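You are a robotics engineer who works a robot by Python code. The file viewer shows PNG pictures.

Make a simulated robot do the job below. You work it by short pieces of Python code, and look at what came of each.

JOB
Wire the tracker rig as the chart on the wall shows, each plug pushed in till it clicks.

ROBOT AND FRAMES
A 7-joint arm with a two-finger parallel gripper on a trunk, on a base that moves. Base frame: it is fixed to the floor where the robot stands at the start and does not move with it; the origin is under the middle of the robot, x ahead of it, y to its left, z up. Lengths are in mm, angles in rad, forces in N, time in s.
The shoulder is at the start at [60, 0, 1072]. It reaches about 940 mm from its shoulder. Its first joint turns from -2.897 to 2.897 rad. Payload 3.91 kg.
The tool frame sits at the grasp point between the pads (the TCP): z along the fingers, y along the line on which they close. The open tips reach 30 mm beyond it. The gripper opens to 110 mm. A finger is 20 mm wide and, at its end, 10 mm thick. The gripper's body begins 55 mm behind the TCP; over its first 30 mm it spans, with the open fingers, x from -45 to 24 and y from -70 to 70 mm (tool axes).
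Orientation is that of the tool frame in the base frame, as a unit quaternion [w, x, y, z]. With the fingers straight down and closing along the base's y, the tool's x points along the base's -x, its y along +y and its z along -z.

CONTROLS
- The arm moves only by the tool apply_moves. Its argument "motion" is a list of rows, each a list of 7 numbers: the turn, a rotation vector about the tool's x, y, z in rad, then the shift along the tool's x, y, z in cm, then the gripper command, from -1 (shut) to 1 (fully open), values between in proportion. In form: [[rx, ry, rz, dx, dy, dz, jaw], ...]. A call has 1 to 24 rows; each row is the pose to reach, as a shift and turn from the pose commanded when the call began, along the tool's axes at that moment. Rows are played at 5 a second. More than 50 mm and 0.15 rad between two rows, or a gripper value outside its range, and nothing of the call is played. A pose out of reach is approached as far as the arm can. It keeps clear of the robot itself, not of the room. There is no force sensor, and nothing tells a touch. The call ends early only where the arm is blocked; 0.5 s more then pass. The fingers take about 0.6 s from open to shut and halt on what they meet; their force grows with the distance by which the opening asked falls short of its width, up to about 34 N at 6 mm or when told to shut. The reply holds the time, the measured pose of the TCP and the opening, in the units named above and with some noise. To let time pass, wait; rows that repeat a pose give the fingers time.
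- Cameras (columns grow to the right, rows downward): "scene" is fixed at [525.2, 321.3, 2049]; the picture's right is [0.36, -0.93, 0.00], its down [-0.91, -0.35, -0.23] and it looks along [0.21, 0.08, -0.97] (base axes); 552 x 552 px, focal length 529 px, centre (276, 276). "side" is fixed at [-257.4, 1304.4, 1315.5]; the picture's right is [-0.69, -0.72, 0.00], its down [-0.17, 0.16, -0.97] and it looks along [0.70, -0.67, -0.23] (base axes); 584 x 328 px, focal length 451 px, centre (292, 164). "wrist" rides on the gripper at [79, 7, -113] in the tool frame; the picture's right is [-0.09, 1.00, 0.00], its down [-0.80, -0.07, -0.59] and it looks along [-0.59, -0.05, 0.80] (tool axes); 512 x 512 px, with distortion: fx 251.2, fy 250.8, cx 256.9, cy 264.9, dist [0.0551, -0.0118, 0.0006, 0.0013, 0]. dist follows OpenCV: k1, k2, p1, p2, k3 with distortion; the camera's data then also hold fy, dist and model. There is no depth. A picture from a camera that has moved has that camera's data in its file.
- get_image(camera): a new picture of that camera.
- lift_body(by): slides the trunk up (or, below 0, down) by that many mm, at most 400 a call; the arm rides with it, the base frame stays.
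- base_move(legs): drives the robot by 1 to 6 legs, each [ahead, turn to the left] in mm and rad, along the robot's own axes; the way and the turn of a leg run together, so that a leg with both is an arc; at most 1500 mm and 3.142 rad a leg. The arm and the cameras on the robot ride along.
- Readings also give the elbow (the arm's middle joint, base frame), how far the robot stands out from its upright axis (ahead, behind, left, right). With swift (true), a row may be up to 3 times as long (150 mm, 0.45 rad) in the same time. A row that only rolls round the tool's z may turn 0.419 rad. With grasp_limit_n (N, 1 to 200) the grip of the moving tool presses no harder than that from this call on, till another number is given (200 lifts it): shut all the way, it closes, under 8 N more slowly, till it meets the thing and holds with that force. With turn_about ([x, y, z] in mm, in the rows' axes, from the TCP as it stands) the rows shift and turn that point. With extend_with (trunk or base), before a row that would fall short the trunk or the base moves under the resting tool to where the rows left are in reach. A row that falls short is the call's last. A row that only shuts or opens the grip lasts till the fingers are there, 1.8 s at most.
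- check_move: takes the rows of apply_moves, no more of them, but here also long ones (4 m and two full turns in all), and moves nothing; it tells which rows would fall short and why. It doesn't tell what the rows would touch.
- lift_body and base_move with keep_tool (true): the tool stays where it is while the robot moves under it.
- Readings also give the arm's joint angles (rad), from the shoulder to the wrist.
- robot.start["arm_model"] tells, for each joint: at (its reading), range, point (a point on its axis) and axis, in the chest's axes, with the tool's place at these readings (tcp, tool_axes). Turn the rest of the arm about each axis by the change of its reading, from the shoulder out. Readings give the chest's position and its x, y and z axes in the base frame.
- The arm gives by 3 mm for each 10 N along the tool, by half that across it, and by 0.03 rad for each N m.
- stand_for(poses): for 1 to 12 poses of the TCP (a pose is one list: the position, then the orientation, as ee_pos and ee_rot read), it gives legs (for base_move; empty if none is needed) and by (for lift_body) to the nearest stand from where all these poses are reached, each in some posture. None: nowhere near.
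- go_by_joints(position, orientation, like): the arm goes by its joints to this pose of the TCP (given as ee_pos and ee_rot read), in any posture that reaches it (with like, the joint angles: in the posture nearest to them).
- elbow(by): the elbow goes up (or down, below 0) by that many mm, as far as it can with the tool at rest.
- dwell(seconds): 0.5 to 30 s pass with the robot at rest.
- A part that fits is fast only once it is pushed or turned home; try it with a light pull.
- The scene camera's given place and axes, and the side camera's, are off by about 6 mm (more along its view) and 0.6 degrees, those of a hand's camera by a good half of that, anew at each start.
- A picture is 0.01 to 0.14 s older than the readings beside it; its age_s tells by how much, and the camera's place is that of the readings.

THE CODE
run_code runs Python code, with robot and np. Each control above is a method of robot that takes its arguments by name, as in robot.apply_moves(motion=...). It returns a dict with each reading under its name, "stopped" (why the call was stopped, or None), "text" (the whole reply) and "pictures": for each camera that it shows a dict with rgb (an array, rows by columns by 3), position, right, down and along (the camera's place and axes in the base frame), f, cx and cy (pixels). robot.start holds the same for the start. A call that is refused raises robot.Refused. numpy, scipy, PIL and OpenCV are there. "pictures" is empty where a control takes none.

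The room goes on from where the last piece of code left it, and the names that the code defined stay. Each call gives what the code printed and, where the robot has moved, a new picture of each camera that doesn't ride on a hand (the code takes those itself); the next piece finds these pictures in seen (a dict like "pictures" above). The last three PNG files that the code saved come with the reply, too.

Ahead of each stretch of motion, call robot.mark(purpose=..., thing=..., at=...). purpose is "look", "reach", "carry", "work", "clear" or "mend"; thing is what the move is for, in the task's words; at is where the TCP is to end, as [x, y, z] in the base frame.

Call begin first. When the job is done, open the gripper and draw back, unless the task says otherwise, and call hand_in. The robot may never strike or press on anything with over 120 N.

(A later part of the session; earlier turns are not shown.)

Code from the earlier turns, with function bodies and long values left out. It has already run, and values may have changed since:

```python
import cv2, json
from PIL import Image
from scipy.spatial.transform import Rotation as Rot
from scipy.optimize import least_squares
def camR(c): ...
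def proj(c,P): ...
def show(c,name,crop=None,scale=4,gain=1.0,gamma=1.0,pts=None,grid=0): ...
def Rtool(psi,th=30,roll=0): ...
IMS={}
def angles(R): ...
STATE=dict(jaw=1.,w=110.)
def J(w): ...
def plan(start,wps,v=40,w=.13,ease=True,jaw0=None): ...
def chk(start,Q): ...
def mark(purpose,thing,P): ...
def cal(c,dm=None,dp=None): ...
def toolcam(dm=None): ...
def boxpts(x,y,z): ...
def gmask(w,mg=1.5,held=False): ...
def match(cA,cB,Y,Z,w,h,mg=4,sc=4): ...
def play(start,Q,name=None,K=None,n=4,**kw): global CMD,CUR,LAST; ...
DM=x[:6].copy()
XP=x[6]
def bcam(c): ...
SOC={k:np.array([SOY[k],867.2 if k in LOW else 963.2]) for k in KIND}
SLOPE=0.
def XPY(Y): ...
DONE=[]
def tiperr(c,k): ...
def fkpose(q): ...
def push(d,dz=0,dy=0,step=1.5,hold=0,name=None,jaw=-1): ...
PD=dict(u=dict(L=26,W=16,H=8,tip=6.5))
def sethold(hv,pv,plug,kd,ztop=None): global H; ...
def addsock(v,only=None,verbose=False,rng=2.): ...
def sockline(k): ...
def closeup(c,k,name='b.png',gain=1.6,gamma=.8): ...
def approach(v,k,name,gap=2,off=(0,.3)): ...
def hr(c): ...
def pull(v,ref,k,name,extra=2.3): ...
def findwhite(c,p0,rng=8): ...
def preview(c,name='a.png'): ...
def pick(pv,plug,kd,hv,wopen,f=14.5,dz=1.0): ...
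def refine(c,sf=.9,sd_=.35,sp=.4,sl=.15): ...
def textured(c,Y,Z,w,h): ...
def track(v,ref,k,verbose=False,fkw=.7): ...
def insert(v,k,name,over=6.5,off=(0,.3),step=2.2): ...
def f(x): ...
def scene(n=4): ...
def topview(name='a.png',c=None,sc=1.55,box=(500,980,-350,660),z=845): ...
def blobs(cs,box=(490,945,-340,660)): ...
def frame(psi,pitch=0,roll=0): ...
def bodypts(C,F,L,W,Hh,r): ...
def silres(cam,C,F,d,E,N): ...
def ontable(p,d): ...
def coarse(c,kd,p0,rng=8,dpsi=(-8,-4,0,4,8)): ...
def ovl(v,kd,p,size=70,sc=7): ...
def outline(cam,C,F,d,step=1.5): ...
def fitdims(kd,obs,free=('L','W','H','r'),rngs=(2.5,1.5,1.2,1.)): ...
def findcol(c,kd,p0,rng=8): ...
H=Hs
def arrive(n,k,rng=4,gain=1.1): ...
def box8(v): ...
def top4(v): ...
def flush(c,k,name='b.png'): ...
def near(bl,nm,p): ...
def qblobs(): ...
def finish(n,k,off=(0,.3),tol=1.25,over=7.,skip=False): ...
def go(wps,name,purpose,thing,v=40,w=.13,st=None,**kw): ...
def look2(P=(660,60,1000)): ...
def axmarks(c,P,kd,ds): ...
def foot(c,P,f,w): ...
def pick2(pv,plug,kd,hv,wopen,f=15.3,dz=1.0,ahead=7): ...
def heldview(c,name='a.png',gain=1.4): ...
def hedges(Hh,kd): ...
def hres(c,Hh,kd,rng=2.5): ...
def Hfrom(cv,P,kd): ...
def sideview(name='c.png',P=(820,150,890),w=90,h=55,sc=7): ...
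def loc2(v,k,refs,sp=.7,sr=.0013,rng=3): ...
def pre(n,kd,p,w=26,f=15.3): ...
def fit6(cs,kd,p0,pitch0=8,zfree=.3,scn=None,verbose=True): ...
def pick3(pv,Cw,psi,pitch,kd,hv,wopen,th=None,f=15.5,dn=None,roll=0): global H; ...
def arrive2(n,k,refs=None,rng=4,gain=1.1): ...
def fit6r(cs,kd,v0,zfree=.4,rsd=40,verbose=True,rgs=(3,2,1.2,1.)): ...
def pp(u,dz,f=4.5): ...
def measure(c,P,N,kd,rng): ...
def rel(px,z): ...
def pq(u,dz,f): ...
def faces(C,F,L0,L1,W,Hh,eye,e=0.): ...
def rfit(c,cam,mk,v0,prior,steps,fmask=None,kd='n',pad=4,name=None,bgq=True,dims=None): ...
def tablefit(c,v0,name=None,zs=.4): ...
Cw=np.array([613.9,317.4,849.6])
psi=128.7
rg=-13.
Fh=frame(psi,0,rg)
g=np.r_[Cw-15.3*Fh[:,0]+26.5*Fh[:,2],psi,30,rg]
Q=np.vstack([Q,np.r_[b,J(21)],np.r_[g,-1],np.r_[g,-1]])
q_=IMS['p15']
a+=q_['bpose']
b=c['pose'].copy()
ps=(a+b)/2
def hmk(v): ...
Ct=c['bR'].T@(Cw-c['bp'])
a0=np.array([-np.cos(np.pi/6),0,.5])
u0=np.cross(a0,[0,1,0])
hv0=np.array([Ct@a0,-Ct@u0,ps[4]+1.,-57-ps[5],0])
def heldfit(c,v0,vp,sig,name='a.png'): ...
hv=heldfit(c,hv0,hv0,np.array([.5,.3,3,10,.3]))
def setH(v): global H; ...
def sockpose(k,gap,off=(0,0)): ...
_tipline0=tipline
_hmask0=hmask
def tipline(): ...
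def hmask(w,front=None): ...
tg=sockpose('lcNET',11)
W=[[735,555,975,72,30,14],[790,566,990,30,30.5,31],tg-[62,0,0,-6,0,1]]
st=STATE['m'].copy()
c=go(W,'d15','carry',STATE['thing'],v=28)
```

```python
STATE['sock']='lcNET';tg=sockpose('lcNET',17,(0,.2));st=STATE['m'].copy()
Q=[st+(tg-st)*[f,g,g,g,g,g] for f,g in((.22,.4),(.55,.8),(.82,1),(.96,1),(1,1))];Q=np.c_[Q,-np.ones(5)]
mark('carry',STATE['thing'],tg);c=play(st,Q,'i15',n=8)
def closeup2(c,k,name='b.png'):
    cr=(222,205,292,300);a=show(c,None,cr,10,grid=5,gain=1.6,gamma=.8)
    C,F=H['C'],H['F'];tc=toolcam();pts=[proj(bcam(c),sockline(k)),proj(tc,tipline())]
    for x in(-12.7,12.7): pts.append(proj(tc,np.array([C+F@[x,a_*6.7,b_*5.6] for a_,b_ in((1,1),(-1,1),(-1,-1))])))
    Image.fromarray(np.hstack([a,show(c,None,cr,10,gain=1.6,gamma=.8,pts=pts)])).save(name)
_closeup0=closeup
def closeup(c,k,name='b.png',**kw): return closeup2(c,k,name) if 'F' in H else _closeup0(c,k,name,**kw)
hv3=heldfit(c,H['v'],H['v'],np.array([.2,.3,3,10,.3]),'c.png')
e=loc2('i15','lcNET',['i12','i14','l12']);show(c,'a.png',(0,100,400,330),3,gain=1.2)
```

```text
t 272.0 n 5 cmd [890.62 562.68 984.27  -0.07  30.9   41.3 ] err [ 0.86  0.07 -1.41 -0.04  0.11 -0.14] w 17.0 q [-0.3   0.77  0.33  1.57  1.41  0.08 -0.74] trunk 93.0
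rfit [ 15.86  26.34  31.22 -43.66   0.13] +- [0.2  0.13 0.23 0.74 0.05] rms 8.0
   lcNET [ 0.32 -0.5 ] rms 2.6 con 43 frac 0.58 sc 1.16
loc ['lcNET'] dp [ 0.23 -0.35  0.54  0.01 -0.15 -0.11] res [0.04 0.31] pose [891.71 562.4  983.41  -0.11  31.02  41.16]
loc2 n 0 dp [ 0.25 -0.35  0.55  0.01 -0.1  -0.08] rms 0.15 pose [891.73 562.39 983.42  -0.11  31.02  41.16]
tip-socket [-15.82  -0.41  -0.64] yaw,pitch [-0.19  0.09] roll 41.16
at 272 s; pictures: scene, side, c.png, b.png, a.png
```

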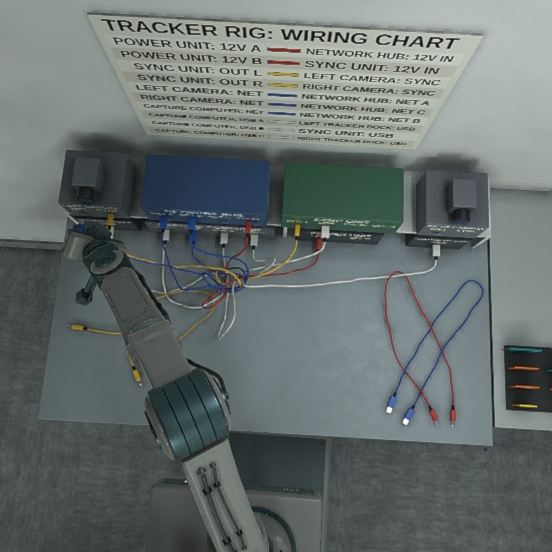

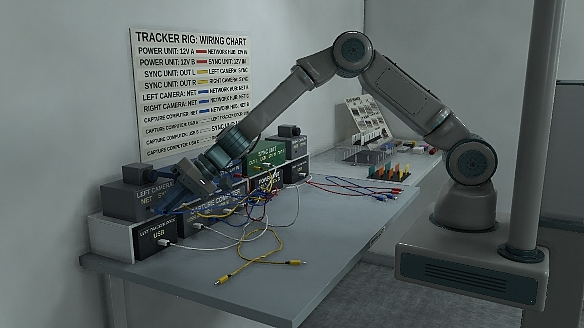

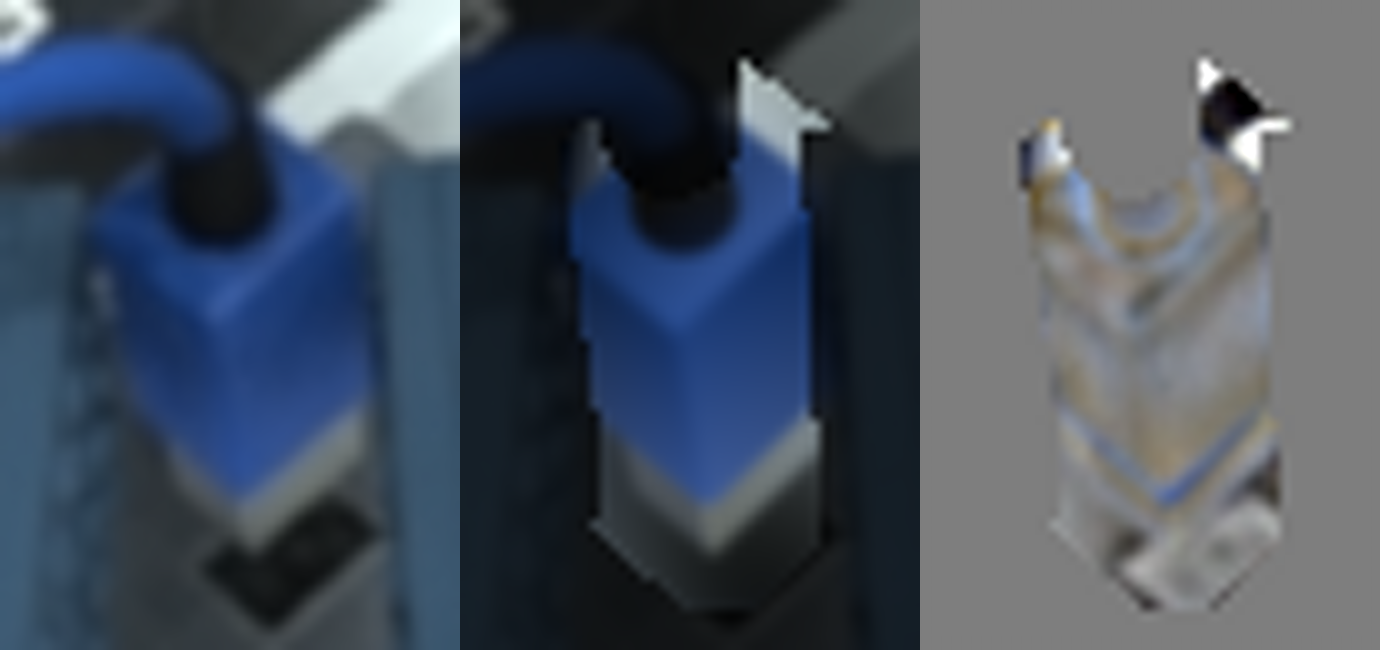

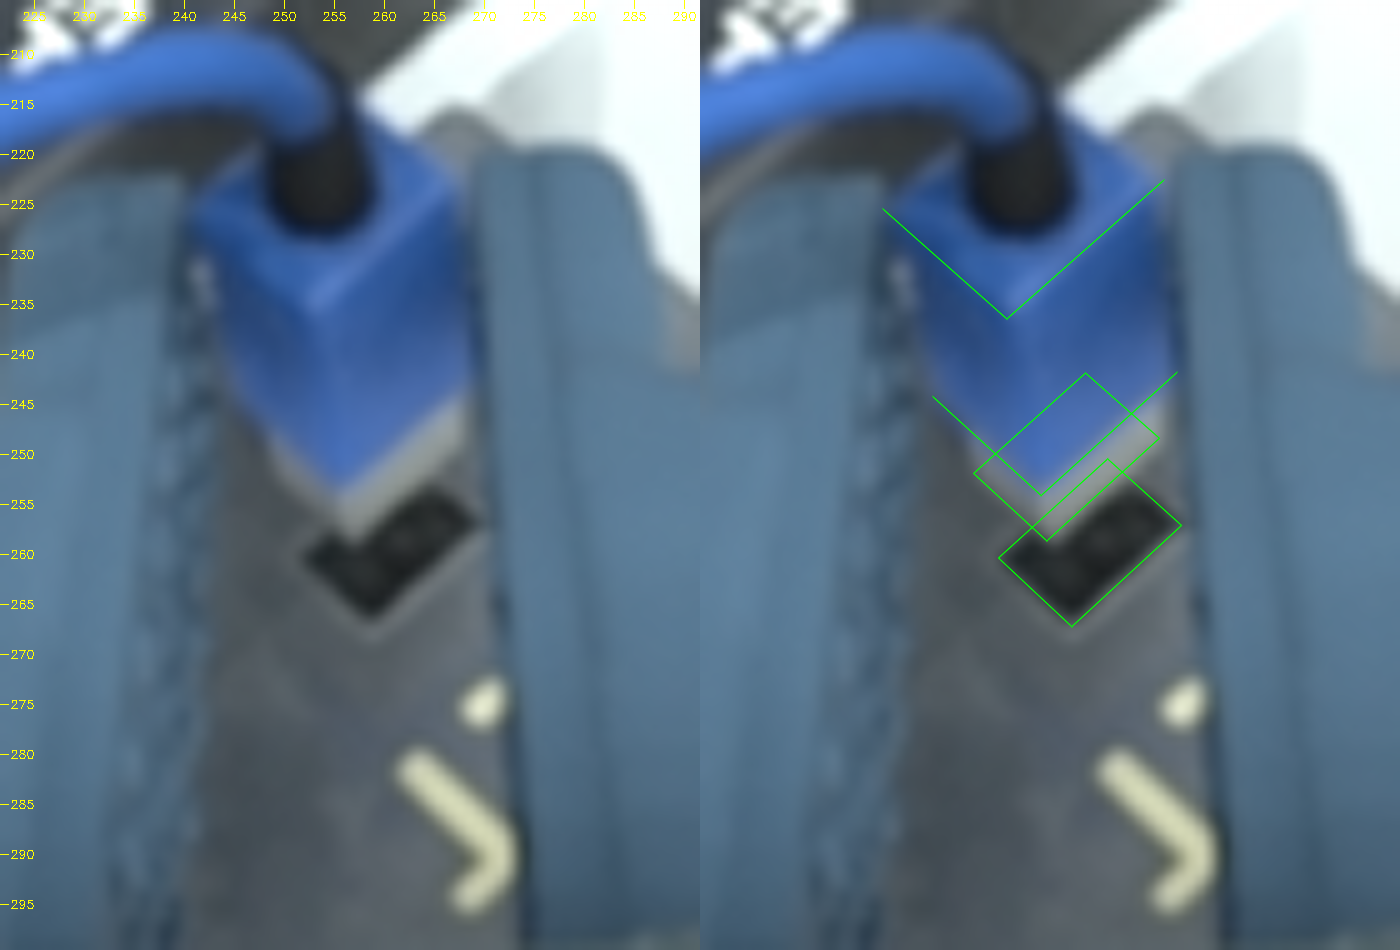

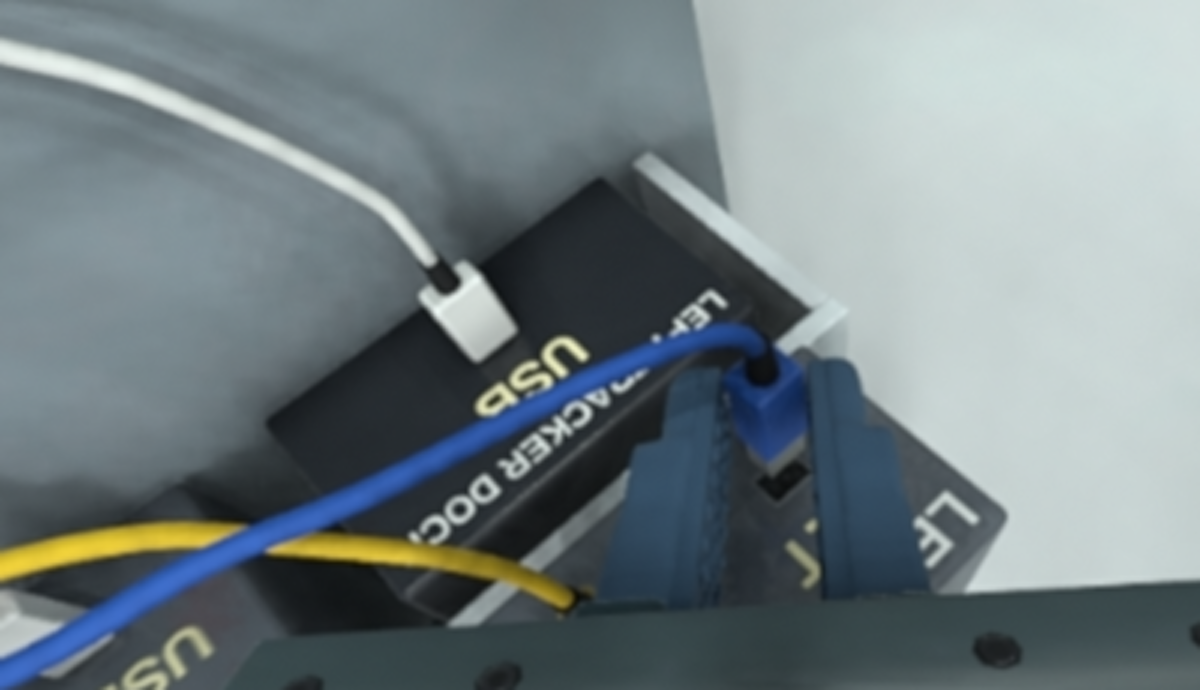

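```python
setH([15.85,26.4,31.0,-42.8,.15])
def fullmask(c):
    m=(hmask(c['w']) if c.get('held') else gmask(c['w'])).copy();f=c['f32'];R,G,B=f[...,0],f[...,1],f[...,2]
    cab=((B-(R+G)/2>45)&(B>1.5*R)&(STATE.get('nob',True)))|(((R+G)/2-B>45)&(B<.45*R))|(R-(G+B)/2>40)
    m[cv2.dilate(cab.astype(np.uint8),np.ones((5,5),np.uint8))>0]=0;cam=bcam(c)
    for k in DONE:
        B_=np.array([XPY(SOC[k][0]),*SOC[k]])+boxpts((-45,0),(-10,10),(-8,8));q=(B_-cam['position'])@camR(cam)
        if (q[:,2]>.5*np.linalg.norm(q,axis=1)).all(): cv2.fillConvexPoly(m,np.round(cv2.convexHull(proj(cam,B_).astype(np.float32))).astype(np.int32),0)
    return m
def track2(v,ref,k,fkw=.8):
    c=IMS[v];r0=IMS[ref];c.pop('bp',None);a=fkpose(c['q'])-fkpose(r0['q'])+r0['bpose'];pa,Ra=a[:3],Rtool(*a[3:])
    c['mask']=fullmask(c);r0['mask']=fullmask(r0);cA=bcam(r0);cA['mask']=r0['mask'];cB=cal(c);cB['mask']=c['mask'];Y0,Z0=SOC[k];ob=[]
    for Y in np.arange(Y0-96,Y0+50,6):
        for Z in (888,903,907,981,984,988,998,1002):
            q=(np.array([XP,Y,Z])-cA['position'])@camR(cA)
            if q[2]<.7*np.linalg.norm(q) or not textured(cA,Y,Z,10,10): continue
            m=match(cA,cB,Y,Z,10,10,mg=3)
            if m and m[1]>.9: ob.append((np.array([XP,Y,Z]),proj(cB,m[0]),.25 if abs(Y-Y0)<40 and Z>950 else .4))
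    def f(dp):
        cam=cal(c,DM,dp);r=list(dp[:3]/.55)+list(dp[3:]/.0013)+list((c['tp']+dp[:3]-pa)/fkw)+list((Rot.from_rotvec(dp[3:])*Rot.from_matrix(c['tR']@Ra.T)).as_rotvec()/.0015)
        for P_,px,sg in ob: r+=list((proj(cam,P_)-px)/sg)
        return np.array(r)
    o=least_squares(f,np.zeros(6),loss='soft_l1',x_scale='jac');dp=o.x
    c['bp']=c['tp']+dp[:3];c['bR']=Rot.from_rotvec(dp[3:]).as_matrix()@c['tR'];c['bpose']=np.r_[c['bp'],angles(c['bR'])];c['nt']=len(ob)
    print('track2 n',len(ob),[(int(o_[0][1]),int(o_[0][2])) for o_ in ob],'dp',dp[:3],'maxres %.1f'%(np.abs(o.fun[12:]).max() if ob else 0),'pose',c['bpose']);return tiperr(c,k)
tiperr(c,'lcNET')
c=approach('i15','lcNET','j15',3,(0.05,.15));e=track2('j15','i15','lcNET');closeup(c,'lcNET')
print(heldfit(c,H['v'],H['v'],np.array([.2,.3,3,10,.3]),'c.png'))
```

```text
tip-socket [-15.77  -0.44  -0.38] yaw,pitch [-0.12  0.01] roll 41.16
t 273.2 n 3 cmd [904.53 562.29 983.45  -0.07  31.    42.8 ] err [-0.21  0.52  0.09 -0.08 -0.14  0.02] w 17.0 q [-0.3   0.8   0.31  1.52  1.39  0.12 -0.71] trunk 93.0
track2 n 3 [(562, 888), (568, 888), (610, 1002)] dp [0.94 0.44 0.42] maxres 0.4 pose [905.25 563.25 983.97  -0.15  30.91  42.83]
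tip-socket [-2.29  1.    0.63] yaw,pitch [-0.09 -0.06] roll 42.83
rfit [ 15.82  26.37  31.63 -42.24   0.15] +- [0.19 0.12 0.3  0.83 0.05] rms 3.6
[ 15.82  26.37  31.63 -42.24   0.15]
at 273 s; pictures: scene, side, b.png, c.png
```

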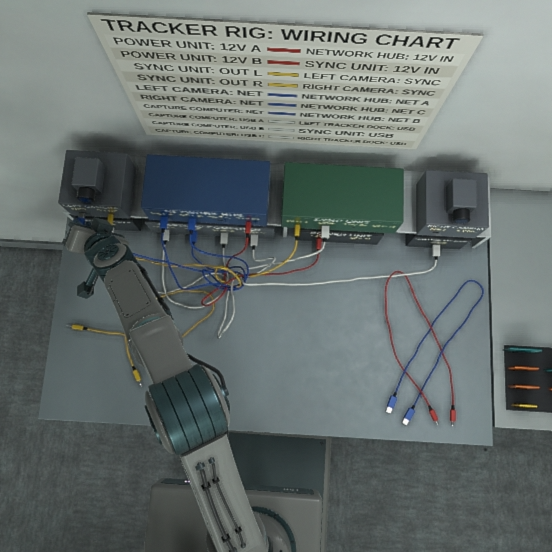

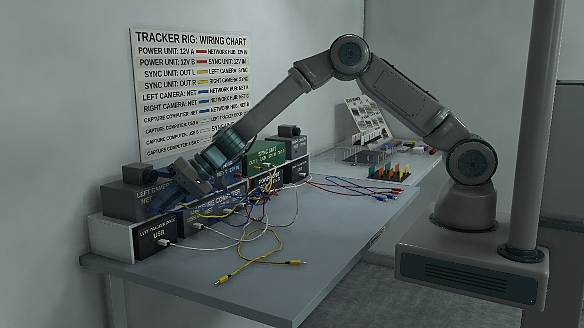

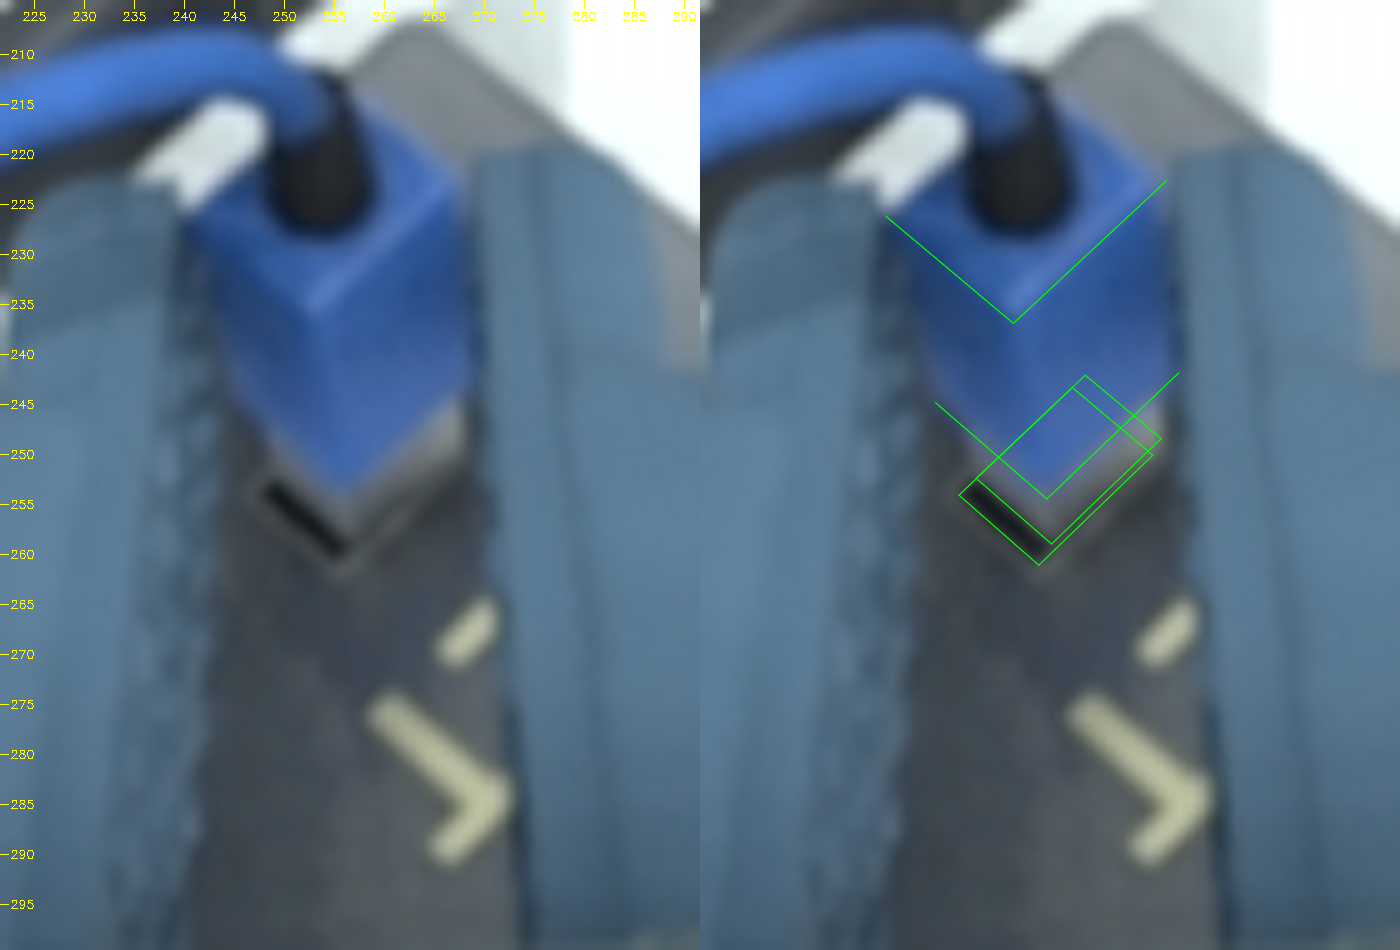

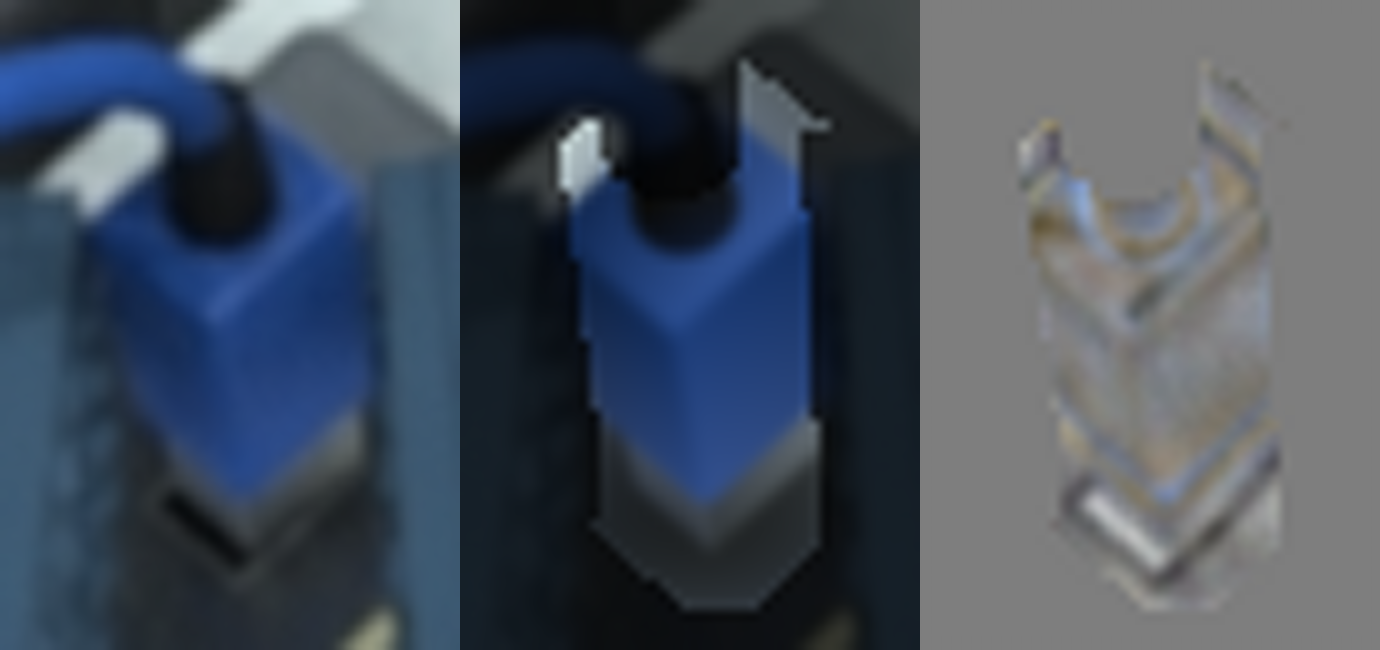

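```python
setH([15.85,26.4,31.2,-42.4,.15])
c=insert('j15','lcNET','l15',7.,(0.05,.15));e=track2('l15','i15','lcNET');closeup(c,'lcNET')
print(heldfit(c,H['v'],H['v'],np.array([.2,.3,3,10,.3]),'c.png'));show(c,'a.png',(0,100,400,330),3,gain=1.3)
```

```text
t 275.6 n 11 cmd [925.94 562.46 983.54  -0.07  31.2   42.4 ] err [-7.5   0.29 -0.52  0.06 -0.82 -0.16] w 17.0 q [-0.39  0.81  0.16  1.45  1.28  0.21 -0.55] trunk 93.0
track2 n 3 [(562, 888), (568, 888), (610, 1002)] dp [ 0.62 -0.4   0.55] maxres 0.4 pose [919.05 562.35 983.56   0.01  30.43  42.26]
tip-socket [11.24  0.32 -0.27] yaw,pitch [ 0.53 -0.57] roll 42.26
rfit [ 15.88  26.23  30.65 -43.04   0.06] +- [0.19 0.14 0.42 1.06 0.06] rms 2.6
[ 15.88  26.23  30.65 -43.04   0.06]
at 276 s; pictures: scene, side, b.png, c.png, a.png
```

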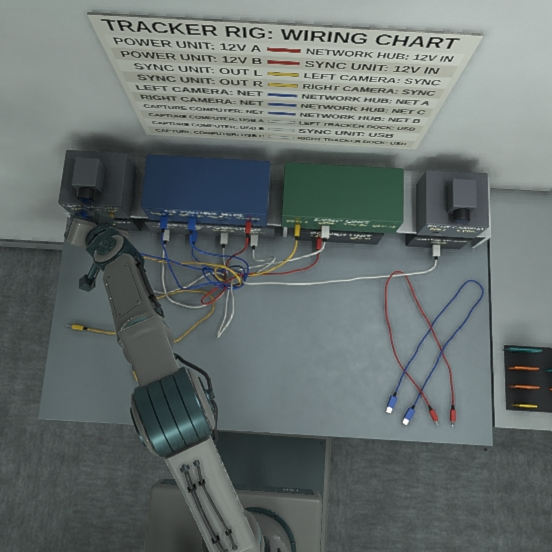

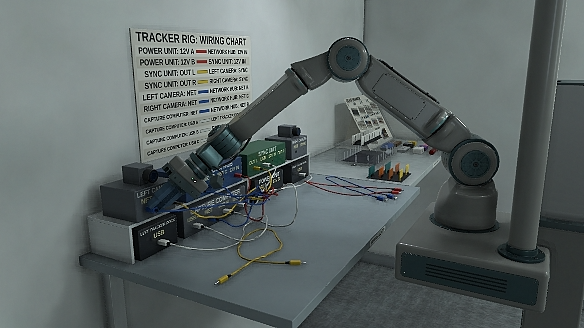

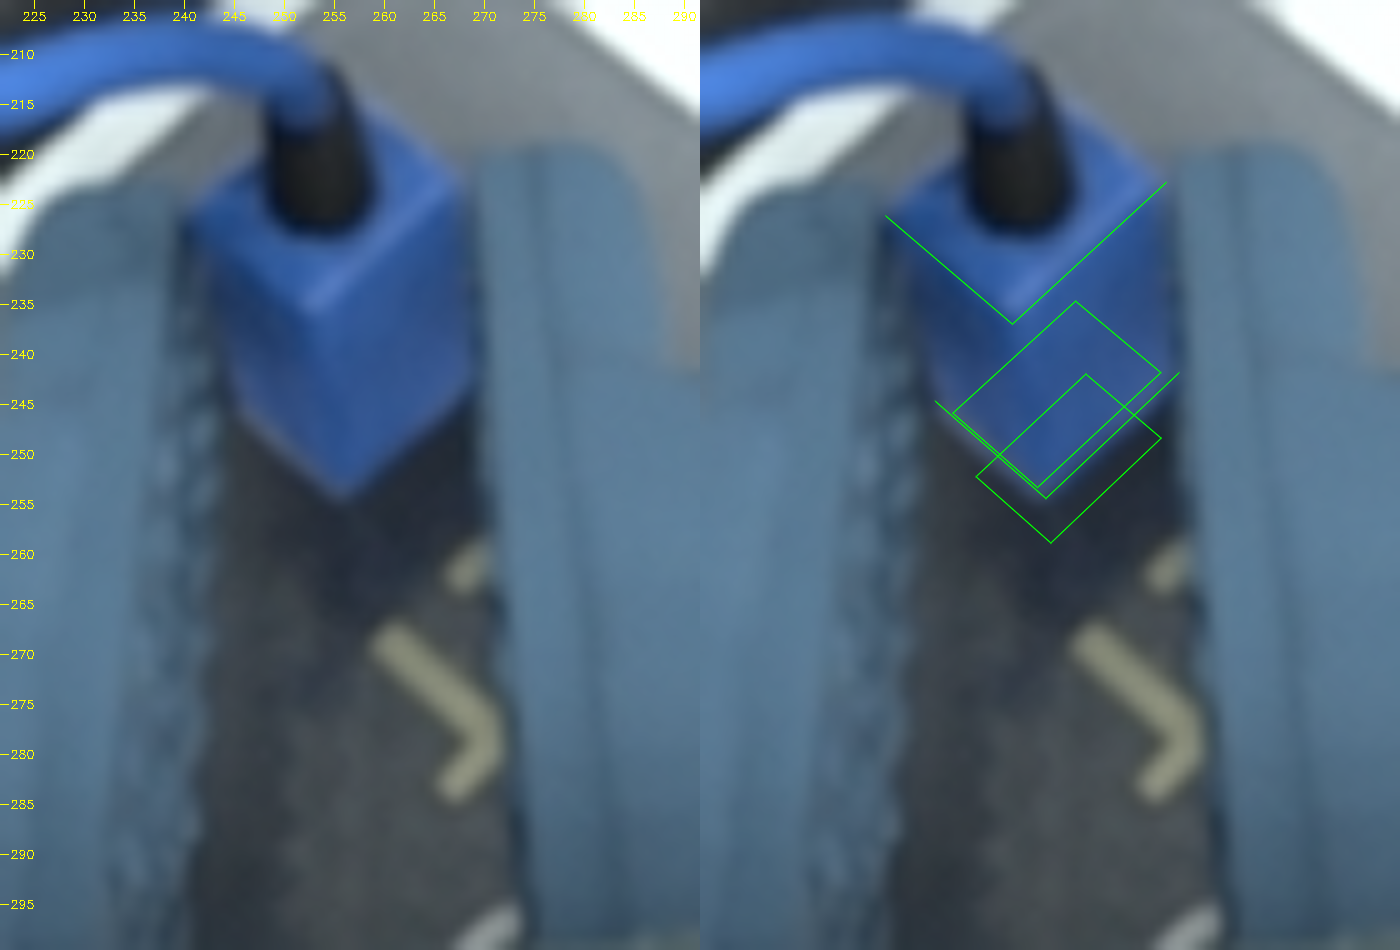

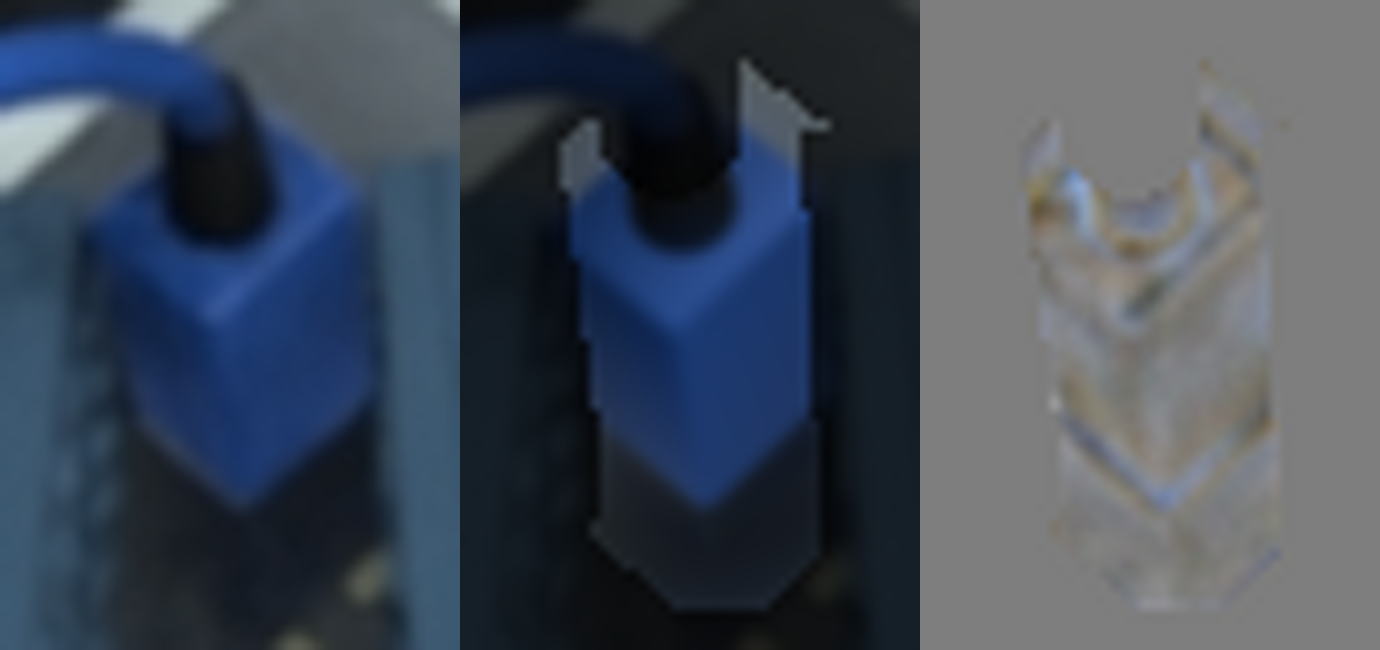

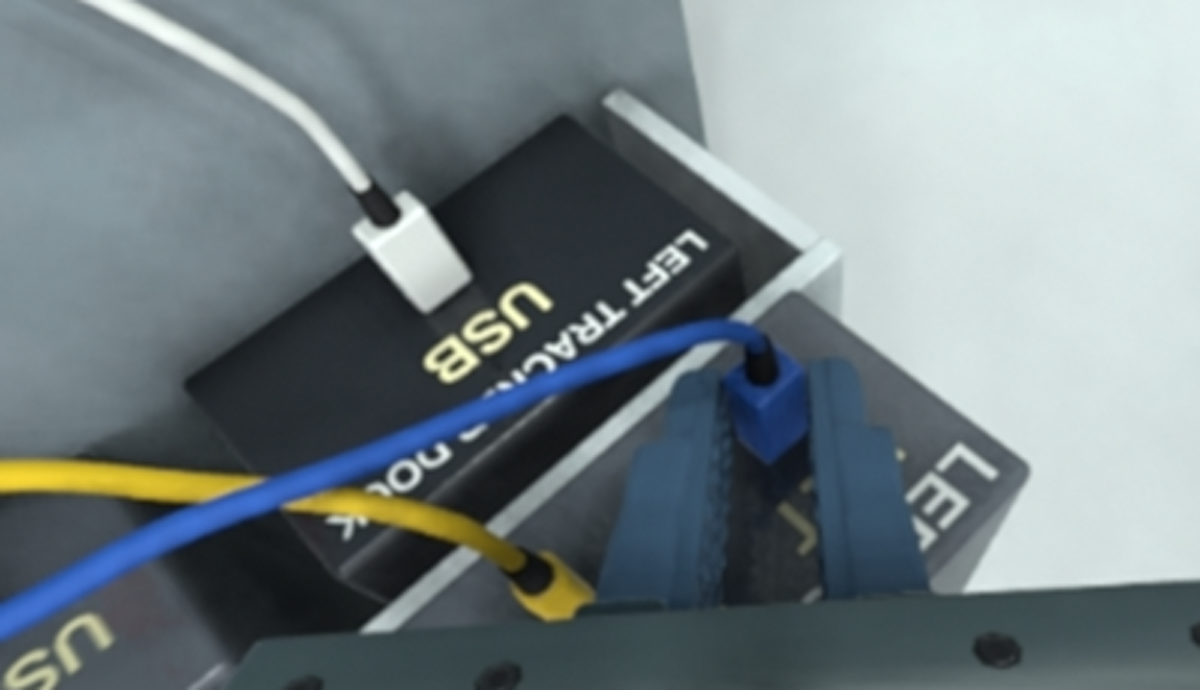

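```python
d=IMS['l15']['bpose'][0]-.5-2.3-CMD[0]
c=push(d,step=3.2,name='n15');e2=track2('n15','i15','lcNET')
if e2[0]>10.6: DONE.append('lcNET');print('HOLDS')
show(IMS['t6'],'a.png',(260,0,512,250),5,gain=1.1)
topview('b.png',c=scene(10),sc=3.4,box=(520,920,-340,0))
```

```text
t 276.6 n 4 cmd [916.25 562.46 983.54  -0.07  31.2   42.4 ] err [ 1.81  1.06  0.11  0.25  0.14 -0.08] w 17.0 q [-0.36  0.81  0.21  1.47  1.32  0.17 -0.61] trunk 93.0
track2 n 3 [(562, 888), (568, 888), (610, 1002)] dp [ 0.23 -1.22 -0.2 ] maxres 0.3 pose [918.29 562.3  983.45   0.22  31.37  42.31]
tip-socket [10.85 -0.02  0.12] yaw,pitch [0.1  0.13] roll 42.31
HOLDS
at 277 s; pictures: scene, side, a.png, b.png
```

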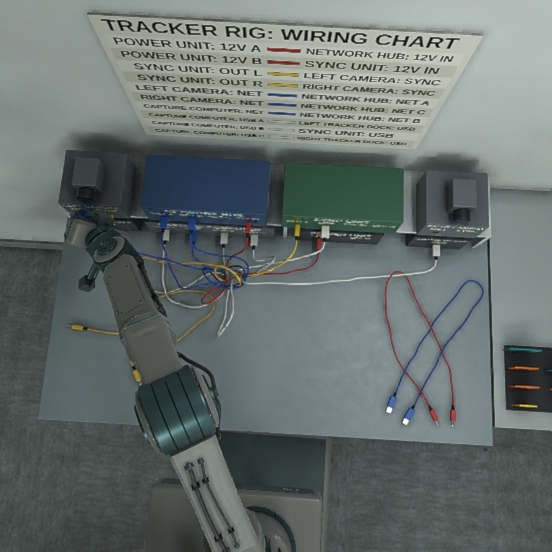

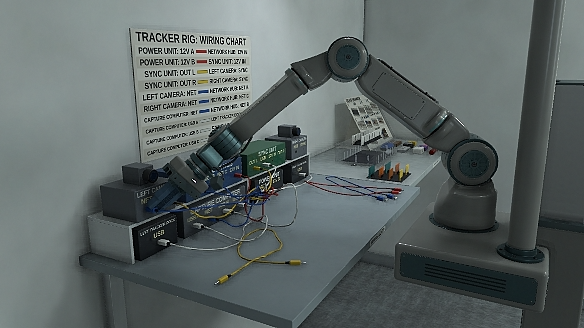

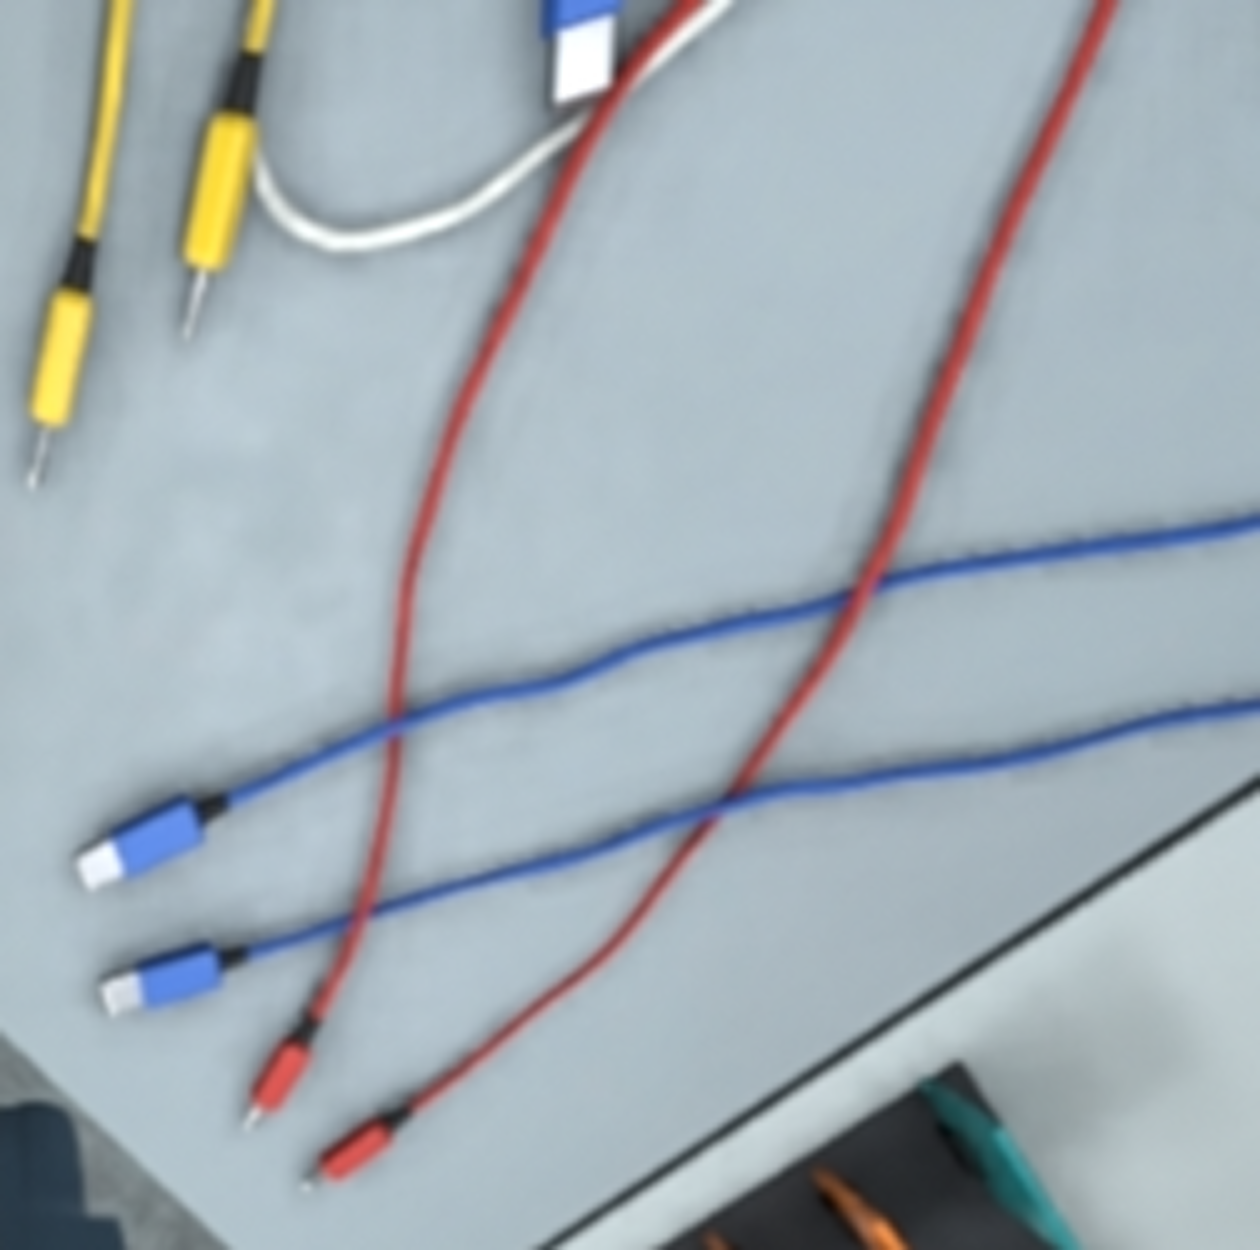

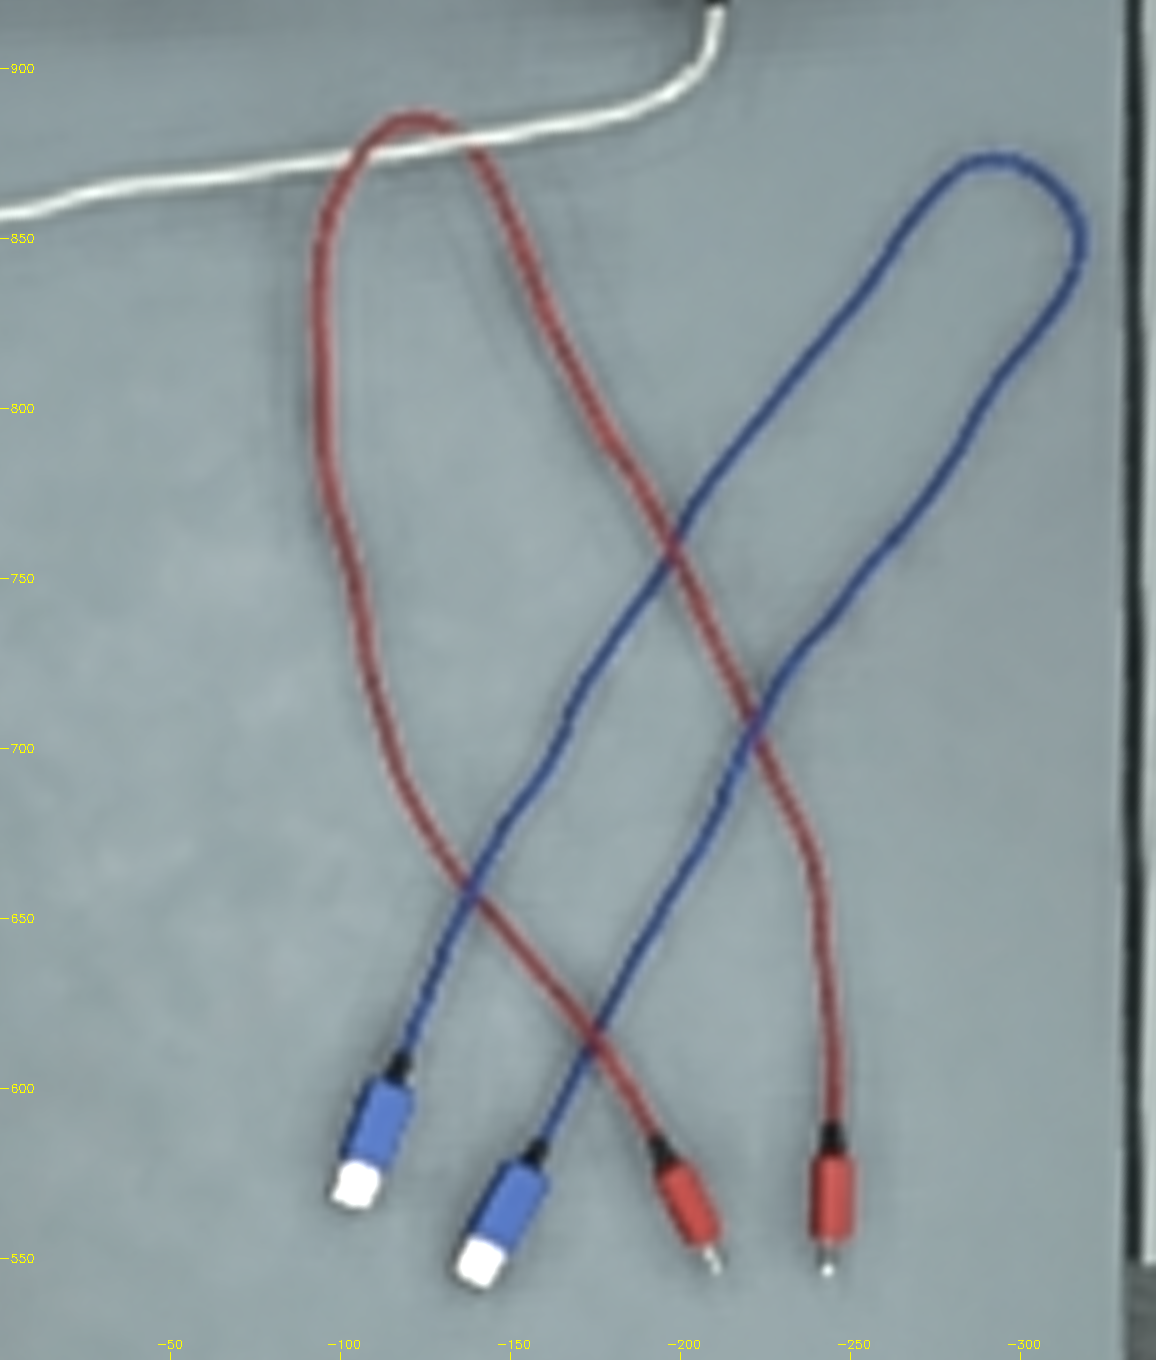

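```python
import inspect
names=['J','gpose','plan','chk','play','go','leave_to','mark','pick','pick2','pick3','carry','arrive2','finish','pull','pre','refine','flush','closeup','topview','sideview']
topview('a.png');topview('b.png',sc=3.2,box=(500,960,-340,20));sideview('c.png',P=(800,100,880),w=130,h=75,sc=5)
```

```text
at 277 s; pictures: a.png, b.png, c.png
```

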